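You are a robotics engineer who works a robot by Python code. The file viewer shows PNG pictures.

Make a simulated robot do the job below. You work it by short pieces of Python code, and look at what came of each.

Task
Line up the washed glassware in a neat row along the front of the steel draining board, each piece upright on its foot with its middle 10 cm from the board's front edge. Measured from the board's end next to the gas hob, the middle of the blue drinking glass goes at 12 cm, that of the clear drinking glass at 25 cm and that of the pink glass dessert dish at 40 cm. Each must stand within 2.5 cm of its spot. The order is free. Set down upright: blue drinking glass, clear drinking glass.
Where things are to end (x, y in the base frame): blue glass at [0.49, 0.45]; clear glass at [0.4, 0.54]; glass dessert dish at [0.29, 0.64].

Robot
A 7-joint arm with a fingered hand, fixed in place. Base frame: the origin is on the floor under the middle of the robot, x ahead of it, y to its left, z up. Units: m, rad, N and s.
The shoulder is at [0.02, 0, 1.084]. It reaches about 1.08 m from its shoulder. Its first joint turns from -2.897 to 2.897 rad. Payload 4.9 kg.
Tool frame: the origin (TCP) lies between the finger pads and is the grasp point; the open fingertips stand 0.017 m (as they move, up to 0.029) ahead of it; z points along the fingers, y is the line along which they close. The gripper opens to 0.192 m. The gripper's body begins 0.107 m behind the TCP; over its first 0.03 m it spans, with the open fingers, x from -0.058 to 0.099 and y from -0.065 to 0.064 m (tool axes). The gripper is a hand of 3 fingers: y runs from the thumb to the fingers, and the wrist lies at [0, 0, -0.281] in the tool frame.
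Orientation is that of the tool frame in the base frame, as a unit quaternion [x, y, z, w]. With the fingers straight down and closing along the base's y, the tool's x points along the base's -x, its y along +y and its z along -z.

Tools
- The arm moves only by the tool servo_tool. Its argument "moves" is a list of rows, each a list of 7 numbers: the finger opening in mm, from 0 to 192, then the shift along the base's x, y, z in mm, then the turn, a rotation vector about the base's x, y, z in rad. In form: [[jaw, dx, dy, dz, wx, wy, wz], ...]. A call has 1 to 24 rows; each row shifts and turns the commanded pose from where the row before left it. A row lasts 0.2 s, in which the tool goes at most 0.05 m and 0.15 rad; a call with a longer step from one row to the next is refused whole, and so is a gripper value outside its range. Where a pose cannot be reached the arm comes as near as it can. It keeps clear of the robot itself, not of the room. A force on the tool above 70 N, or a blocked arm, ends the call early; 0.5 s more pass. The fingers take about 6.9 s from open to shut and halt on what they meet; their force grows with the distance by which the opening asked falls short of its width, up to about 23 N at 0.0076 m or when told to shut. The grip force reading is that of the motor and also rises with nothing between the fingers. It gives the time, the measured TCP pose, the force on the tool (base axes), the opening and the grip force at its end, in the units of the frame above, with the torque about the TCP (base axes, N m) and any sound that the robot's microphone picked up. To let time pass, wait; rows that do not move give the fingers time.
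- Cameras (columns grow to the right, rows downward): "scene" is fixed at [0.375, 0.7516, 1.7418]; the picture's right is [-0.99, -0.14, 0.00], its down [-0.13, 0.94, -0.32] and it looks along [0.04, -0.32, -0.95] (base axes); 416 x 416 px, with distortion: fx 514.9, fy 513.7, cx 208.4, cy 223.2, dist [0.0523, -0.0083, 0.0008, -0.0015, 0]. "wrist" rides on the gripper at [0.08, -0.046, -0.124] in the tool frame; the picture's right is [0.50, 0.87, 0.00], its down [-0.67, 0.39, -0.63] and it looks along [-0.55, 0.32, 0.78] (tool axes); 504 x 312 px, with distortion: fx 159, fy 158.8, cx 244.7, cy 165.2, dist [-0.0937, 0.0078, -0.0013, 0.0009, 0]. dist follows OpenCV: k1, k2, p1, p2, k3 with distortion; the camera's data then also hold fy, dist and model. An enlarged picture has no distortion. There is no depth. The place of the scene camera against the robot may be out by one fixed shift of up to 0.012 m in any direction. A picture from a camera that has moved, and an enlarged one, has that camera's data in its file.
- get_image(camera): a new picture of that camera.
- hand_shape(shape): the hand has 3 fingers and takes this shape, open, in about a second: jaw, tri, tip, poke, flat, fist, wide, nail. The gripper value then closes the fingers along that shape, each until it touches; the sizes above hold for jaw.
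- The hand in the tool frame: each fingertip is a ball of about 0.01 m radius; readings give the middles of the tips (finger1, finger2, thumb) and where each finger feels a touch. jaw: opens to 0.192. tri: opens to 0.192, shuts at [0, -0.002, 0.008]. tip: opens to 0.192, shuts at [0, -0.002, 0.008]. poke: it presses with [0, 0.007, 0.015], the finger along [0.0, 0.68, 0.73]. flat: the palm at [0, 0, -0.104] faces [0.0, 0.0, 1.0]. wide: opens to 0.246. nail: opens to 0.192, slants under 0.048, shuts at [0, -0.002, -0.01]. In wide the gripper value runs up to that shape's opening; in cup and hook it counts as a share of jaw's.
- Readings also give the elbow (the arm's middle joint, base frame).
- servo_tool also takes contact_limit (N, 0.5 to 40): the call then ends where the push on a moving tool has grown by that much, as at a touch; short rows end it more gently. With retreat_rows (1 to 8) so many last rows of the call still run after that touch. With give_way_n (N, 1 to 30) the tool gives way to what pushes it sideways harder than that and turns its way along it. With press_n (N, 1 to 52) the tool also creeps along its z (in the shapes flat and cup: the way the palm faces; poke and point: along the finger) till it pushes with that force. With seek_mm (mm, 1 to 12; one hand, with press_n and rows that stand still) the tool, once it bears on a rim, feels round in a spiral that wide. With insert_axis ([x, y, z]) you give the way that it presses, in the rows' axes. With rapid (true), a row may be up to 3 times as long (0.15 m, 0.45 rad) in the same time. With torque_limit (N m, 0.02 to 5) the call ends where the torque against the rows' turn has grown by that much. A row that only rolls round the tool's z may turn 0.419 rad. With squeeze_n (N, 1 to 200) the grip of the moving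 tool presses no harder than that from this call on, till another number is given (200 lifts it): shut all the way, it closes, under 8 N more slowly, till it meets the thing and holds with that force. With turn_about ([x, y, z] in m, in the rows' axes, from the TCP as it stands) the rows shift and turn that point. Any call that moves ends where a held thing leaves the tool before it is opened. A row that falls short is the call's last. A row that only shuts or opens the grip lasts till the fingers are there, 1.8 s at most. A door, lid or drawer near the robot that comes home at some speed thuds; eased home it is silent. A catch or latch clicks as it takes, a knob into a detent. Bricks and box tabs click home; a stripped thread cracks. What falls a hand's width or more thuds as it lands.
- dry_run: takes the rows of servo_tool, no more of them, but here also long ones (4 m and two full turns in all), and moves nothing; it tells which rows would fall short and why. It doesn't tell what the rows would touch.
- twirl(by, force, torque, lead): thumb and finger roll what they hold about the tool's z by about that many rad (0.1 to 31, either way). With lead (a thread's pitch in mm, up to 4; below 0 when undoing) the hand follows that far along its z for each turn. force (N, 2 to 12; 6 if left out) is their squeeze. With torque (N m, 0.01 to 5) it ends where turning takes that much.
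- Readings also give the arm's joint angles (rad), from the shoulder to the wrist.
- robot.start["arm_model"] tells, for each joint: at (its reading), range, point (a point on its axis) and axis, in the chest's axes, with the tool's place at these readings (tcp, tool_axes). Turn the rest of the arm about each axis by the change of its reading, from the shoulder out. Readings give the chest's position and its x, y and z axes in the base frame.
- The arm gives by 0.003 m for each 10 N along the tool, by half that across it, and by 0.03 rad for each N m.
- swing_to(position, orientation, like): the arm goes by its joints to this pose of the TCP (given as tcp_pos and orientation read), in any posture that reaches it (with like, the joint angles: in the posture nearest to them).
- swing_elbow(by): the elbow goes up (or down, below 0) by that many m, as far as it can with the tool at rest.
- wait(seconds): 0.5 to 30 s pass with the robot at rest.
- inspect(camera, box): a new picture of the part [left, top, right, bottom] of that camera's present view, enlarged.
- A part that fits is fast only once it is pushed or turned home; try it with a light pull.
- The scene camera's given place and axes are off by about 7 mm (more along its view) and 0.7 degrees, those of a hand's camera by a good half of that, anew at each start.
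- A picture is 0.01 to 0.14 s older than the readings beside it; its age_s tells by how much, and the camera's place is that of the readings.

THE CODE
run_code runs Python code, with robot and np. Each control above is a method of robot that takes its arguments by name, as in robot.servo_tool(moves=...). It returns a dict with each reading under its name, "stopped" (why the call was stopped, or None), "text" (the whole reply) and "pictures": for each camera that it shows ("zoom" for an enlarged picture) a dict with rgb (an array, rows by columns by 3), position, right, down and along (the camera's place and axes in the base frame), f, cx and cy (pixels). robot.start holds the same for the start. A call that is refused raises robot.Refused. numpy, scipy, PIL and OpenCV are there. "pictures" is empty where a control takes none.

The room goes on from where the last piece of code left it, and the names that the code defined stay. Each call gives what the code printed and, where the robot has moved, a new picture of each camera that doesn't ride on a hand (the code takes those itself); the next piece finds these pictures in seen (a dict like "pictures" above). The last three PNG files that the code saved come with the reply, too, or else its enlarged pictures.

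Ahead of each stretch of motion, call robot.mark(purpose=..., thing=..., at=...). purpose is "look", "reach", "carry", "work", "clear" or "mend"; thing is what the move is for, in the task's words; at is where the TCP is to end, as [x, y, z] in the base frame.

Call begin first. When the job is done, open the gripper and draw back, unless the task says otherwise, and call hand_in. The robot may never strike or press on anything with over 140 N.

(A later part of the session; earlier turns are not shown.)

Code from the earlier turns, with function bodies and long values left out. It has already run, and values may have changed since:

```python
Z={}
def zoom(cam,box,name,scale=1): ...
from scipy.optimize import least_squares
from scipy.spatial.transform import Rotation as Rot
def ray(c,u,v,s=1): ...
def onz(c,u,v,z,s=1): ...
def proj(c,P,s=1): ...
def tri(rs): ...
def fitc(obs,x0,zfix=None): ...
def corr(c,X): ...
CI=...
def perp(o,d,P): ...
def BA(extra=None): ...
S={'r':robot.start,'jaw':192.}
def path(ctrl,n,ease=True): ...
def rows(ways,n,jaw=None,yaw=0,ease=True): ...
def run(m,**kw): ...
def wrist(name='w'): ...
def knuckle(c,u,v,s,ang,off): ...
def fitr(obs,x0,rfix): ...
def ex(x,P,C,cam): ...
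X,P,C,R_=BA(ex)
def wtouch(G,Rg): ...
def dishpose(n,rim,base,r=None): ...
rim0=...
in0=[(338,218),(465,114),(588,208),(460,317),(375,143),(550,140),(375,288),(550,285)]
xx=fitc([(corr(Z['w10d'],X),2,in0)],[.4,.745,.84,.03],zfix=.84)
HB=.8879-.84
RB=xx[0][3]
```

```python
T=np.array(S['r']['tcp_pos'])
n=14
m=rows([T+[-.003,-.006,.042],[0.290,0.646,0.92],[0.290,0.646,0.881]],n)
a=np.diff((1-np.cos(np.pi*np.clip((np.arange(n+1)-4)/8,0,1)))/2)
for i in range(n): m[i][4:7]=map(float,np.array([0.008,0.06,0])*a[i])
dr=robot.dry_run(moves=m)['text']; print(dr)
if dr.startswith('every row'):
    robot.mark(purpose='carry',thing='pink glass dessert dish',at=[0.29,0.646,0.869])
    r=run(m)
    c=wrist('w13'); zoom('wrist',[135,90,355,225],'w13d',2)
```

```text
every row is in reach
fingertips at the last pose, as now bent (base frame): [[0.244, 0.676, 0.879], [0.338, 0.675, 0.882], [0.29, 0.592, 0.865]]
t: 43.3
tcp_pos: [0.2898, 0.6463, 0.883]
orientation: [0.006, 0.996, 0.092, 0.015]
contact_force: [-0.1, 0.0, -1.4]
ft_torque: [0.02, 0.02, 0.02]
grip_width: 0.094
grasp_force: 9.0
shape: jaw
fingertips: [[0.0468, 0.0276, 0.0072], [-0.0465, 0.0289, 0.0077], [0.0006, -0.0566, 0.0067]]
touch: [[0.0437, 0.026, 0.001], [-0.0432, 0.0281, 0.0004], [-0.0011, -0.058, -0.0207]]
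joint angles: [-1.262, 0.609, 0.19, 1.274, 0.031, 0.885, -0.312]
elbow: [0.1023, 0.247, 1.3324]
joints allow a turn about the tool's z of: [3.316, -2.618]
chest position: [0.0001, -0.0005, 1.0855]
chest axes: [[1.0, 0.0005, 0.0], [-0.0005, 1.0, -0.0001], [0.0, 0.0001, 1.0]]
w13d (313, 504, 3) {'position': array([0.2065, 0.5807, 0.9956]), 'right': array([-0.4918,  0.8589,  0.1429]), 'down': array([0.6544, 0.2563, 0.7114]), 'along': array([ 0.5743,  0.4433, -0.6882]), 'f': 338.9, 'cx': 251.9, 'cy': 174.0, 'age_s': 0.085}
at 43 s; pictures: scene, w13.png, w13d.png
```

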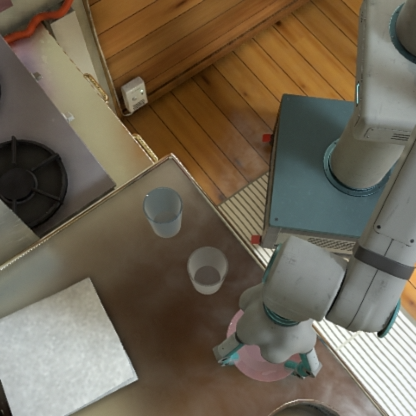

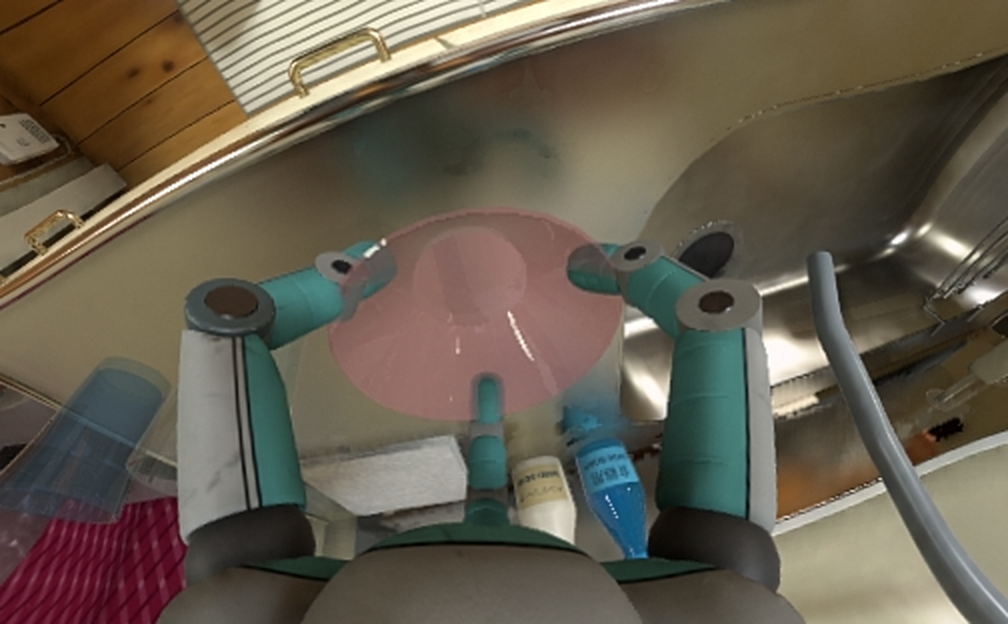

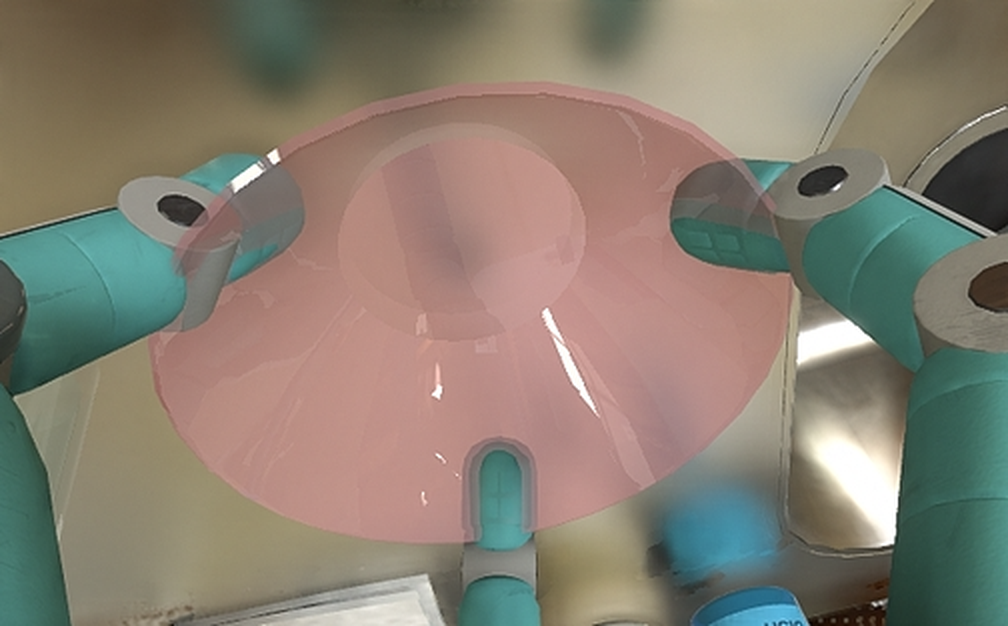

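```python
dishpose('w13d',[(149,347),(196,214),(330,116),(500,80),(650,105),(762,191),(793,277),(751,396),(620,499),(420,543),(260,509),(176,431)],[(338,241),(465,137),(586,229),(455,340),(376,166),(549,161),(373,311),(549,306)])
r=run([[89,0,0,-3,0,0,0]]*3+[[89,0,0,-1.5,0,0,0]]*2+[[89,0,0,-1,0,0,0]]*5,contact_limit=4)
```

```text
rim [0.2901 0.6445 0.9025] normal [-0.02  -0.002  1.   ] tilt 1.1 foot [0.2912 0.6446 0.847 ] res 0.0013
in tool [-0.0009  0.0018 -0.0195] [-0.009  0.181 -0.983]
t: 46.6
tcp_pos: [0.2912, 0.6494, 0.8642]
orientation: [0.006, 0.996, 0.092, 0.015]
contact_force: [0.1, -0.1, -0.7]
ft_torque: [0.05, 0.0, 0.02]
grip_width: 0.0916
grasp_force: 7.4
shape: jaw
fingertips: [[0.044, 0.027, 0.0066], [-0.0445, 0.0275, 0.0066], [0.0006, -0.0566, 0.0067]]
touch: [[0.0388, 0.0254, 0.0023], [-0.0385, 0.0259, 0.0019], [-0.0013, -0.0564, -0.0208]]
joint angles: [-1.262, 0.628, 0.204, 1.272, 0.033, 0.853, -0.314]
elbow: [0.1016, 0.2545, 1.3229]
joints allow a turn about the tool's z of: [3.316, -2.618]
chest position: [0.0001, -0.0006, 1.0855]
chest axes: [[1.0, 0.0005, 0.0], [-0.0005, 1.0, -0.0001], [0.0, 0.0001, 1.0]]
at 47 s; pictures: scene
```

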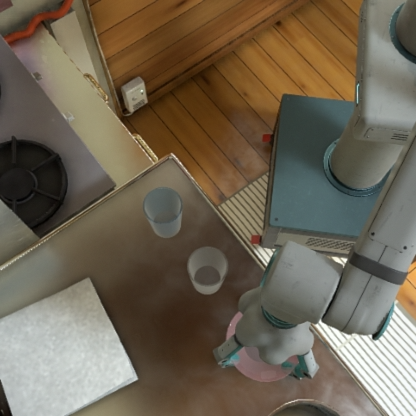

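```python
zoom('wrist',[135,90,355,225],'w14d',2)
```

```text
w14d (313, 504, 3) {'position': array([0.2074, 0.5814, 0.9753]), 'right': array([-0.4913,  0.8591,  0.1435]), 'down': array([0.6551, 0.2558, 0.711 ]), 'along': array([ 0.5741,  0.4433, -0.6884]), 'f': 338.9, 'cx': 251.9, 'cy': 174.0, 'age_s': 0.089}
at 47 s; pictures: w14d.png
```

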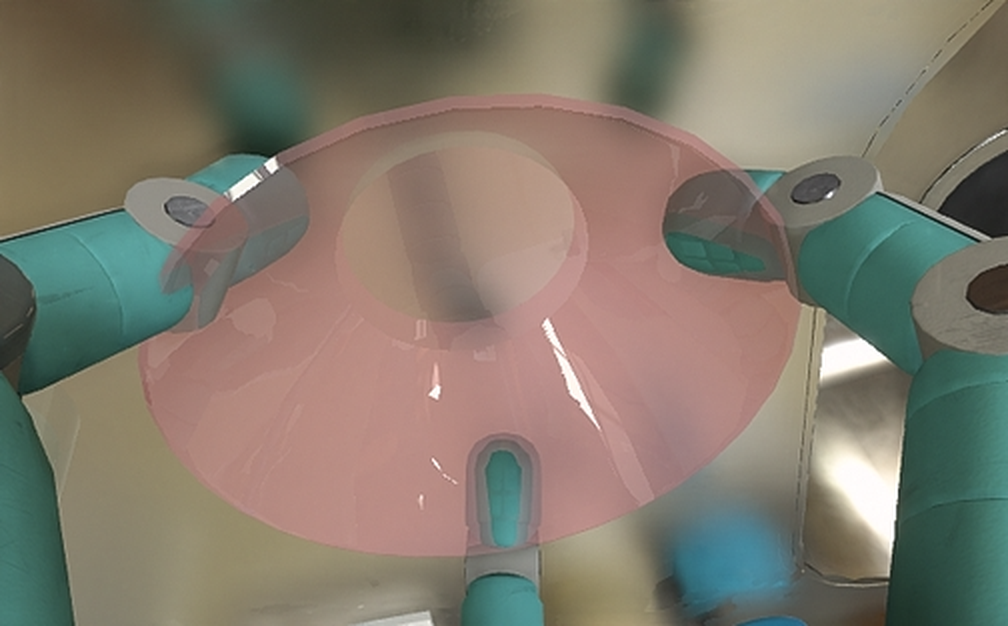

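```python
ctr,nn=dishpose('w14d',[(139,365),(190,235),(330,128),(500,93),(650,116),(765,200),(800,290),(758,410),(625,512),(420,556),(255,522),(168,446)],[(336,250),(465,146),(589,238),(455,351),(374,175),(551,170),(372,321),(551,316)])
assert nn[2]>0.995 and abs(ctr[2]-.887)<.004
robot.mark(purpose='clear',thing='pink glass dessert dish',at=[0.21,0.51,1.10])
m=[[108,0,0,0,0,0,0]]+[[108+5.5*(i+1),0,-0.3,1.3,0,0,0] for i in range(8)]
T=np.array(S['r']['tcp_pos'])+[0,-.0024,.0104]
Q=path([T,[ctr[0],ctr[1]-.001,0.92],[ctr[0],ctr[1]-.01,1.02],[0.21,0.51,1.10]],14)
m+=[[156,*map(float,1000*d),0,0,0] for d in np.diff(Q,axis=0)]
dr=robot.dry_run(moves=m)['text']; print(dr)
if dr.startswith('every row'):
    r=run(m)
    zoom('scene',[130,180,200,250],'fb',2); zoom('scene',[172,235,242,305],'fc',2); zoom('scene',[215,295,315,395],'fd',2)
```

```text
rim [0.2913 0.6447 0.8864] normal [-0.014 -0.006  1.   ] tilt 0.9 foot [0.292  0.6451 0.8309] res 0.0012
in tool [-0.0008 -0.0005 -0.0226] [-0.015  0.177 -0.984]
every row is in reach
fingertips at the last pose, as now bent (base frame): [[0.165, 0.537, 1.098], [0.253, 0.537, 1.1], [0.209, 0.454, 1.083]]
t: 52.3
tcp_pos: [0.209, 0.5083, 1.1004]
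orientation: [0.006, 0.996, 0.092, 0.015]
contact_force: [-0.3, 0.9, -0.2]
ft_torque: [0.01, 0.01, -0.01]
grip_width: 0.1528
grasp_force: 0.0
shape: jaw
fingertips: [[0.0745, 0.0428, 0.0077], [-0.0759, 0.0427, 0.0074], [-0.0008, -0.0867, 0.0079]]
joint angles: [-1.335, 0.01, 0.14, 1.658, 0.012, 1.15, -0.227]
elbow: [0.0332, 0.0666, 1.4376]
joints allow a turn about the tool's z of: [3.142, -2.793]
chest position: [0.0001, -0.0006, 1.0855]
chest axes: [[1.0, 0.0005, 0.0], [-0.0005, 1.0, 0.0], [0.0, 0.0, 1.0]]
fb (416, 416, 3) {'position': array([0.375 , 0.7516, 1.7418]), 'right': array([-0.9906, -0.1367,  0.    ]), 'down': array([-0.1294,  0.9377, -0.3223]), 'along': array([ 0.0441, -0.3193, -0.9466]), 'f': 3051.9, 'cx': 464.8, 'cy': 256.5, 'age_s': 0.089}
fc (416, 416, 3) {'position': array([0.375 , 0.7516, 1.7418]), 'right': array([-0.9906, -0.1367,  0.    ]), 'down': array([-0.1294,  0.9377, -0.3223]), 'along': array([ 0.0441, -0.3193, -0.9466]), 'f': 3059.4, 'cx': 216.1, 'cy': -70.5, 'age_s': 0.089}
fd (416, 416, 3) {'position': array([0.375 , 0.7516, 1.7418]), 'right': array([-0.9906, -0.1367,  0.    ]), 'down': array([-0.1294,  0.9377, -0.3223]), 'along': array([ 0.0441, -0.3193, -0.9466]), 'f': 2147.7, 'cx': -27.7, 'cy': -298.6, 'age_s': 0.089}
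at 52 s; pictures: scene, fb.png, fc.png, fd.png
```

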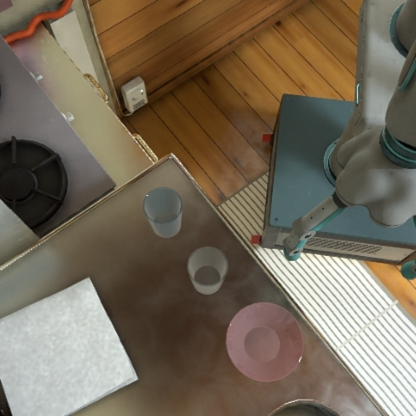

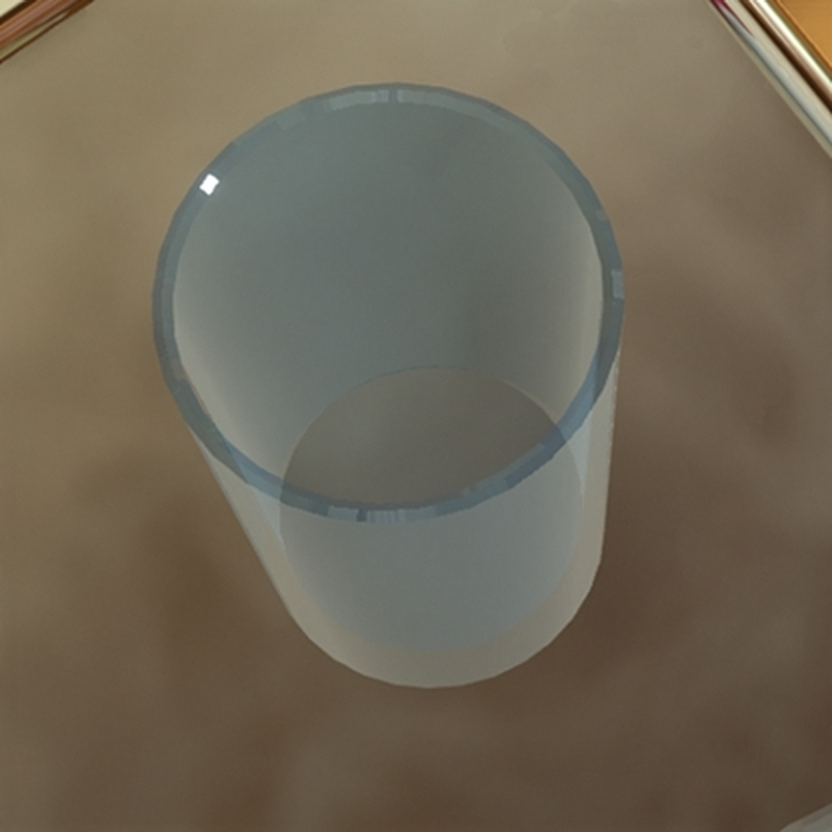

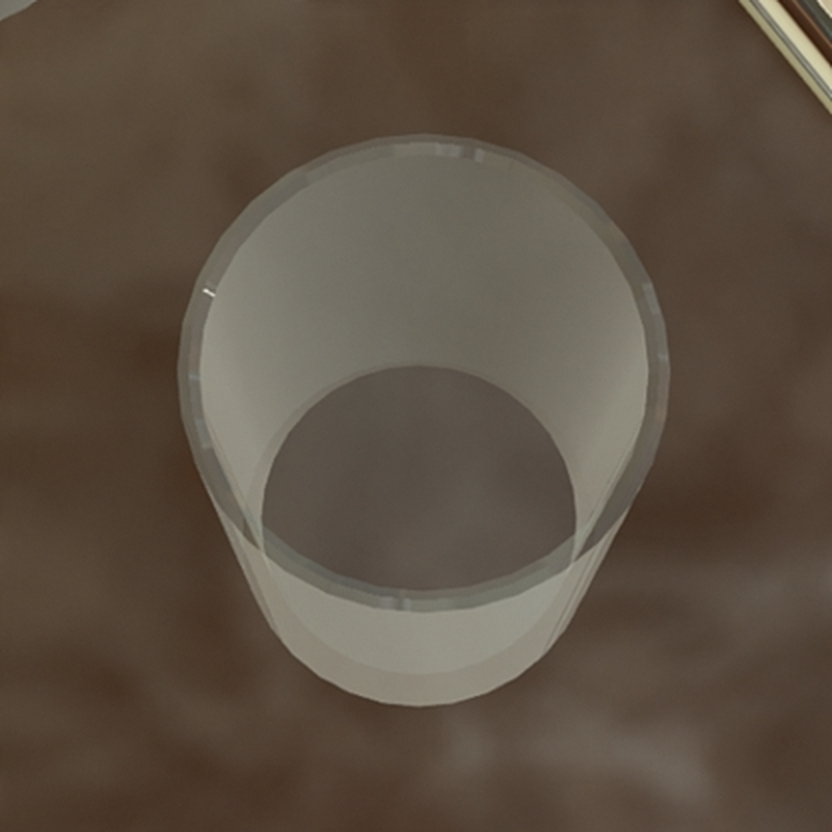

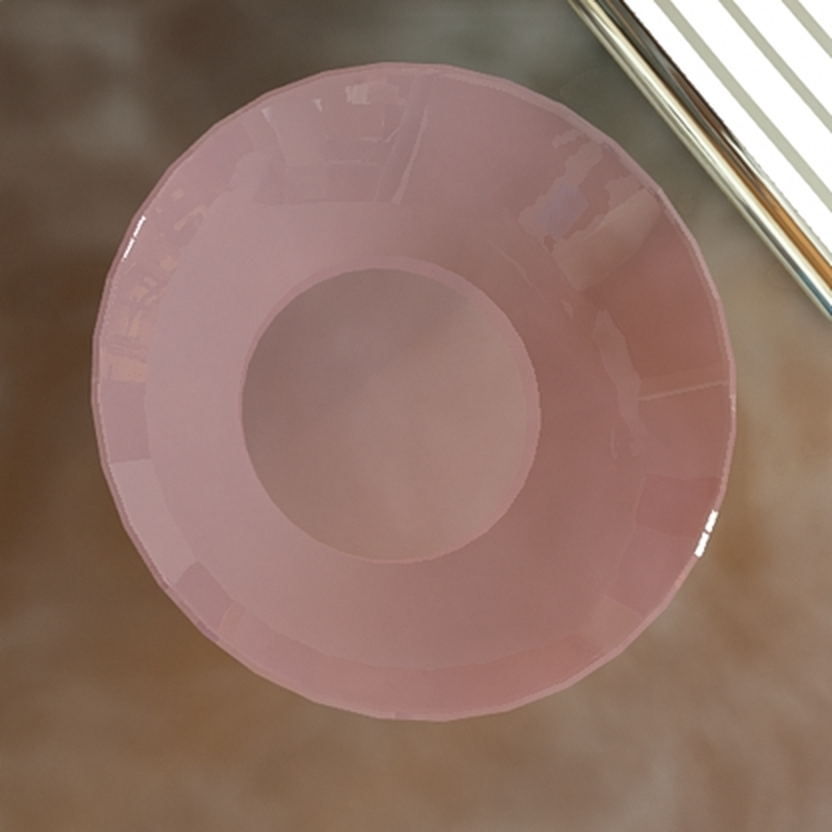

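```python
zb=C['b_base'][2]
K=onz(corr(Z['zk'],X),437,391,zb,2)[:2]; E=onz(corr(Z['ze'],X),830,800,zb,2)[:2]
u=(E-K)/np.linalg.norm(E-K); v=np.array([u[1],-u[0]])
for nm,n,pts,z,t in [('blue','fb',CI['b2_rim'][0][1],.933,[.49,.45]),
  ('clear','fc',[(178,372),(422,133),(670,372),(420,611),(250,203),(596,203),(250,542),(597,542)],.933,[.4,.54]),
  ('dish','fd',[(91,385),(410,62),(737,400),(420,721),(180,160),(645,170),(190,625),(645,625)],.887,[.29,.64])]:
    x,e=fitc([(corr(Z[n],X),2,pts)],[*t,z,.04],zfix=z)
    print(nm,x,'off',np.linalg.norm(x[:2]-t).round(4),'from end',((x[:2]-K)@u).round(3),'from front',((x[:2]-K)@v).round(3))
c=wrist('wend')
```

```text
blue [0.4876 0.4473 0.933  0.0339] off 0.0036 from end 0.115 from front 0.096
clear [0.3978 0.543  0.933  0.0338] off 0.0037 from end 0.246 from front 0.1
dish [0.2896 0.6446 0.8522 0.0638] off 0.0046 from end 0.394 from front 0.096
at 52 s; pictures: wend.png
```

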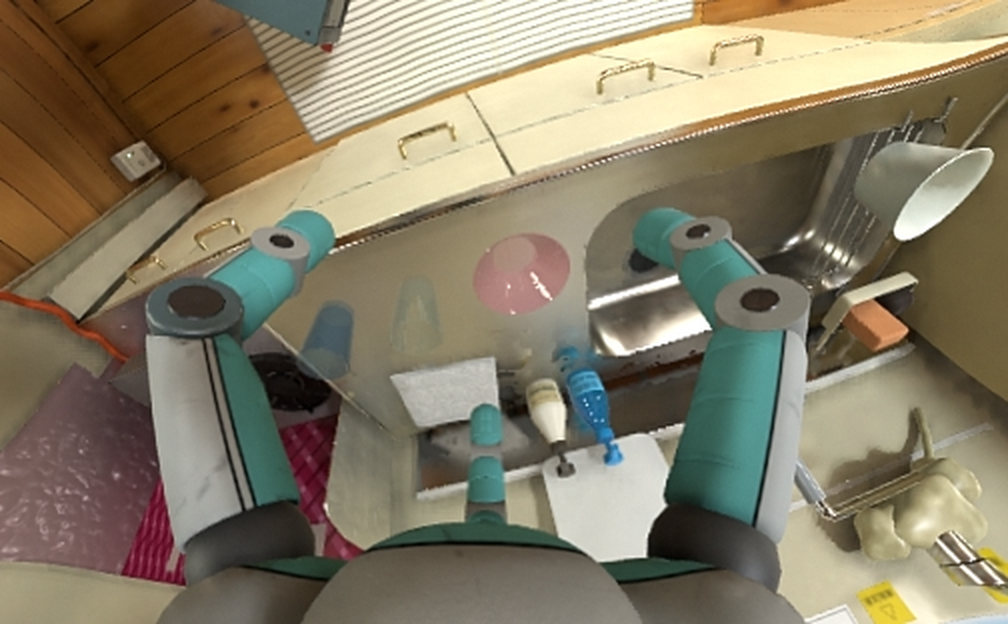

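Request:
hand_in()

```text
Handed in.
```

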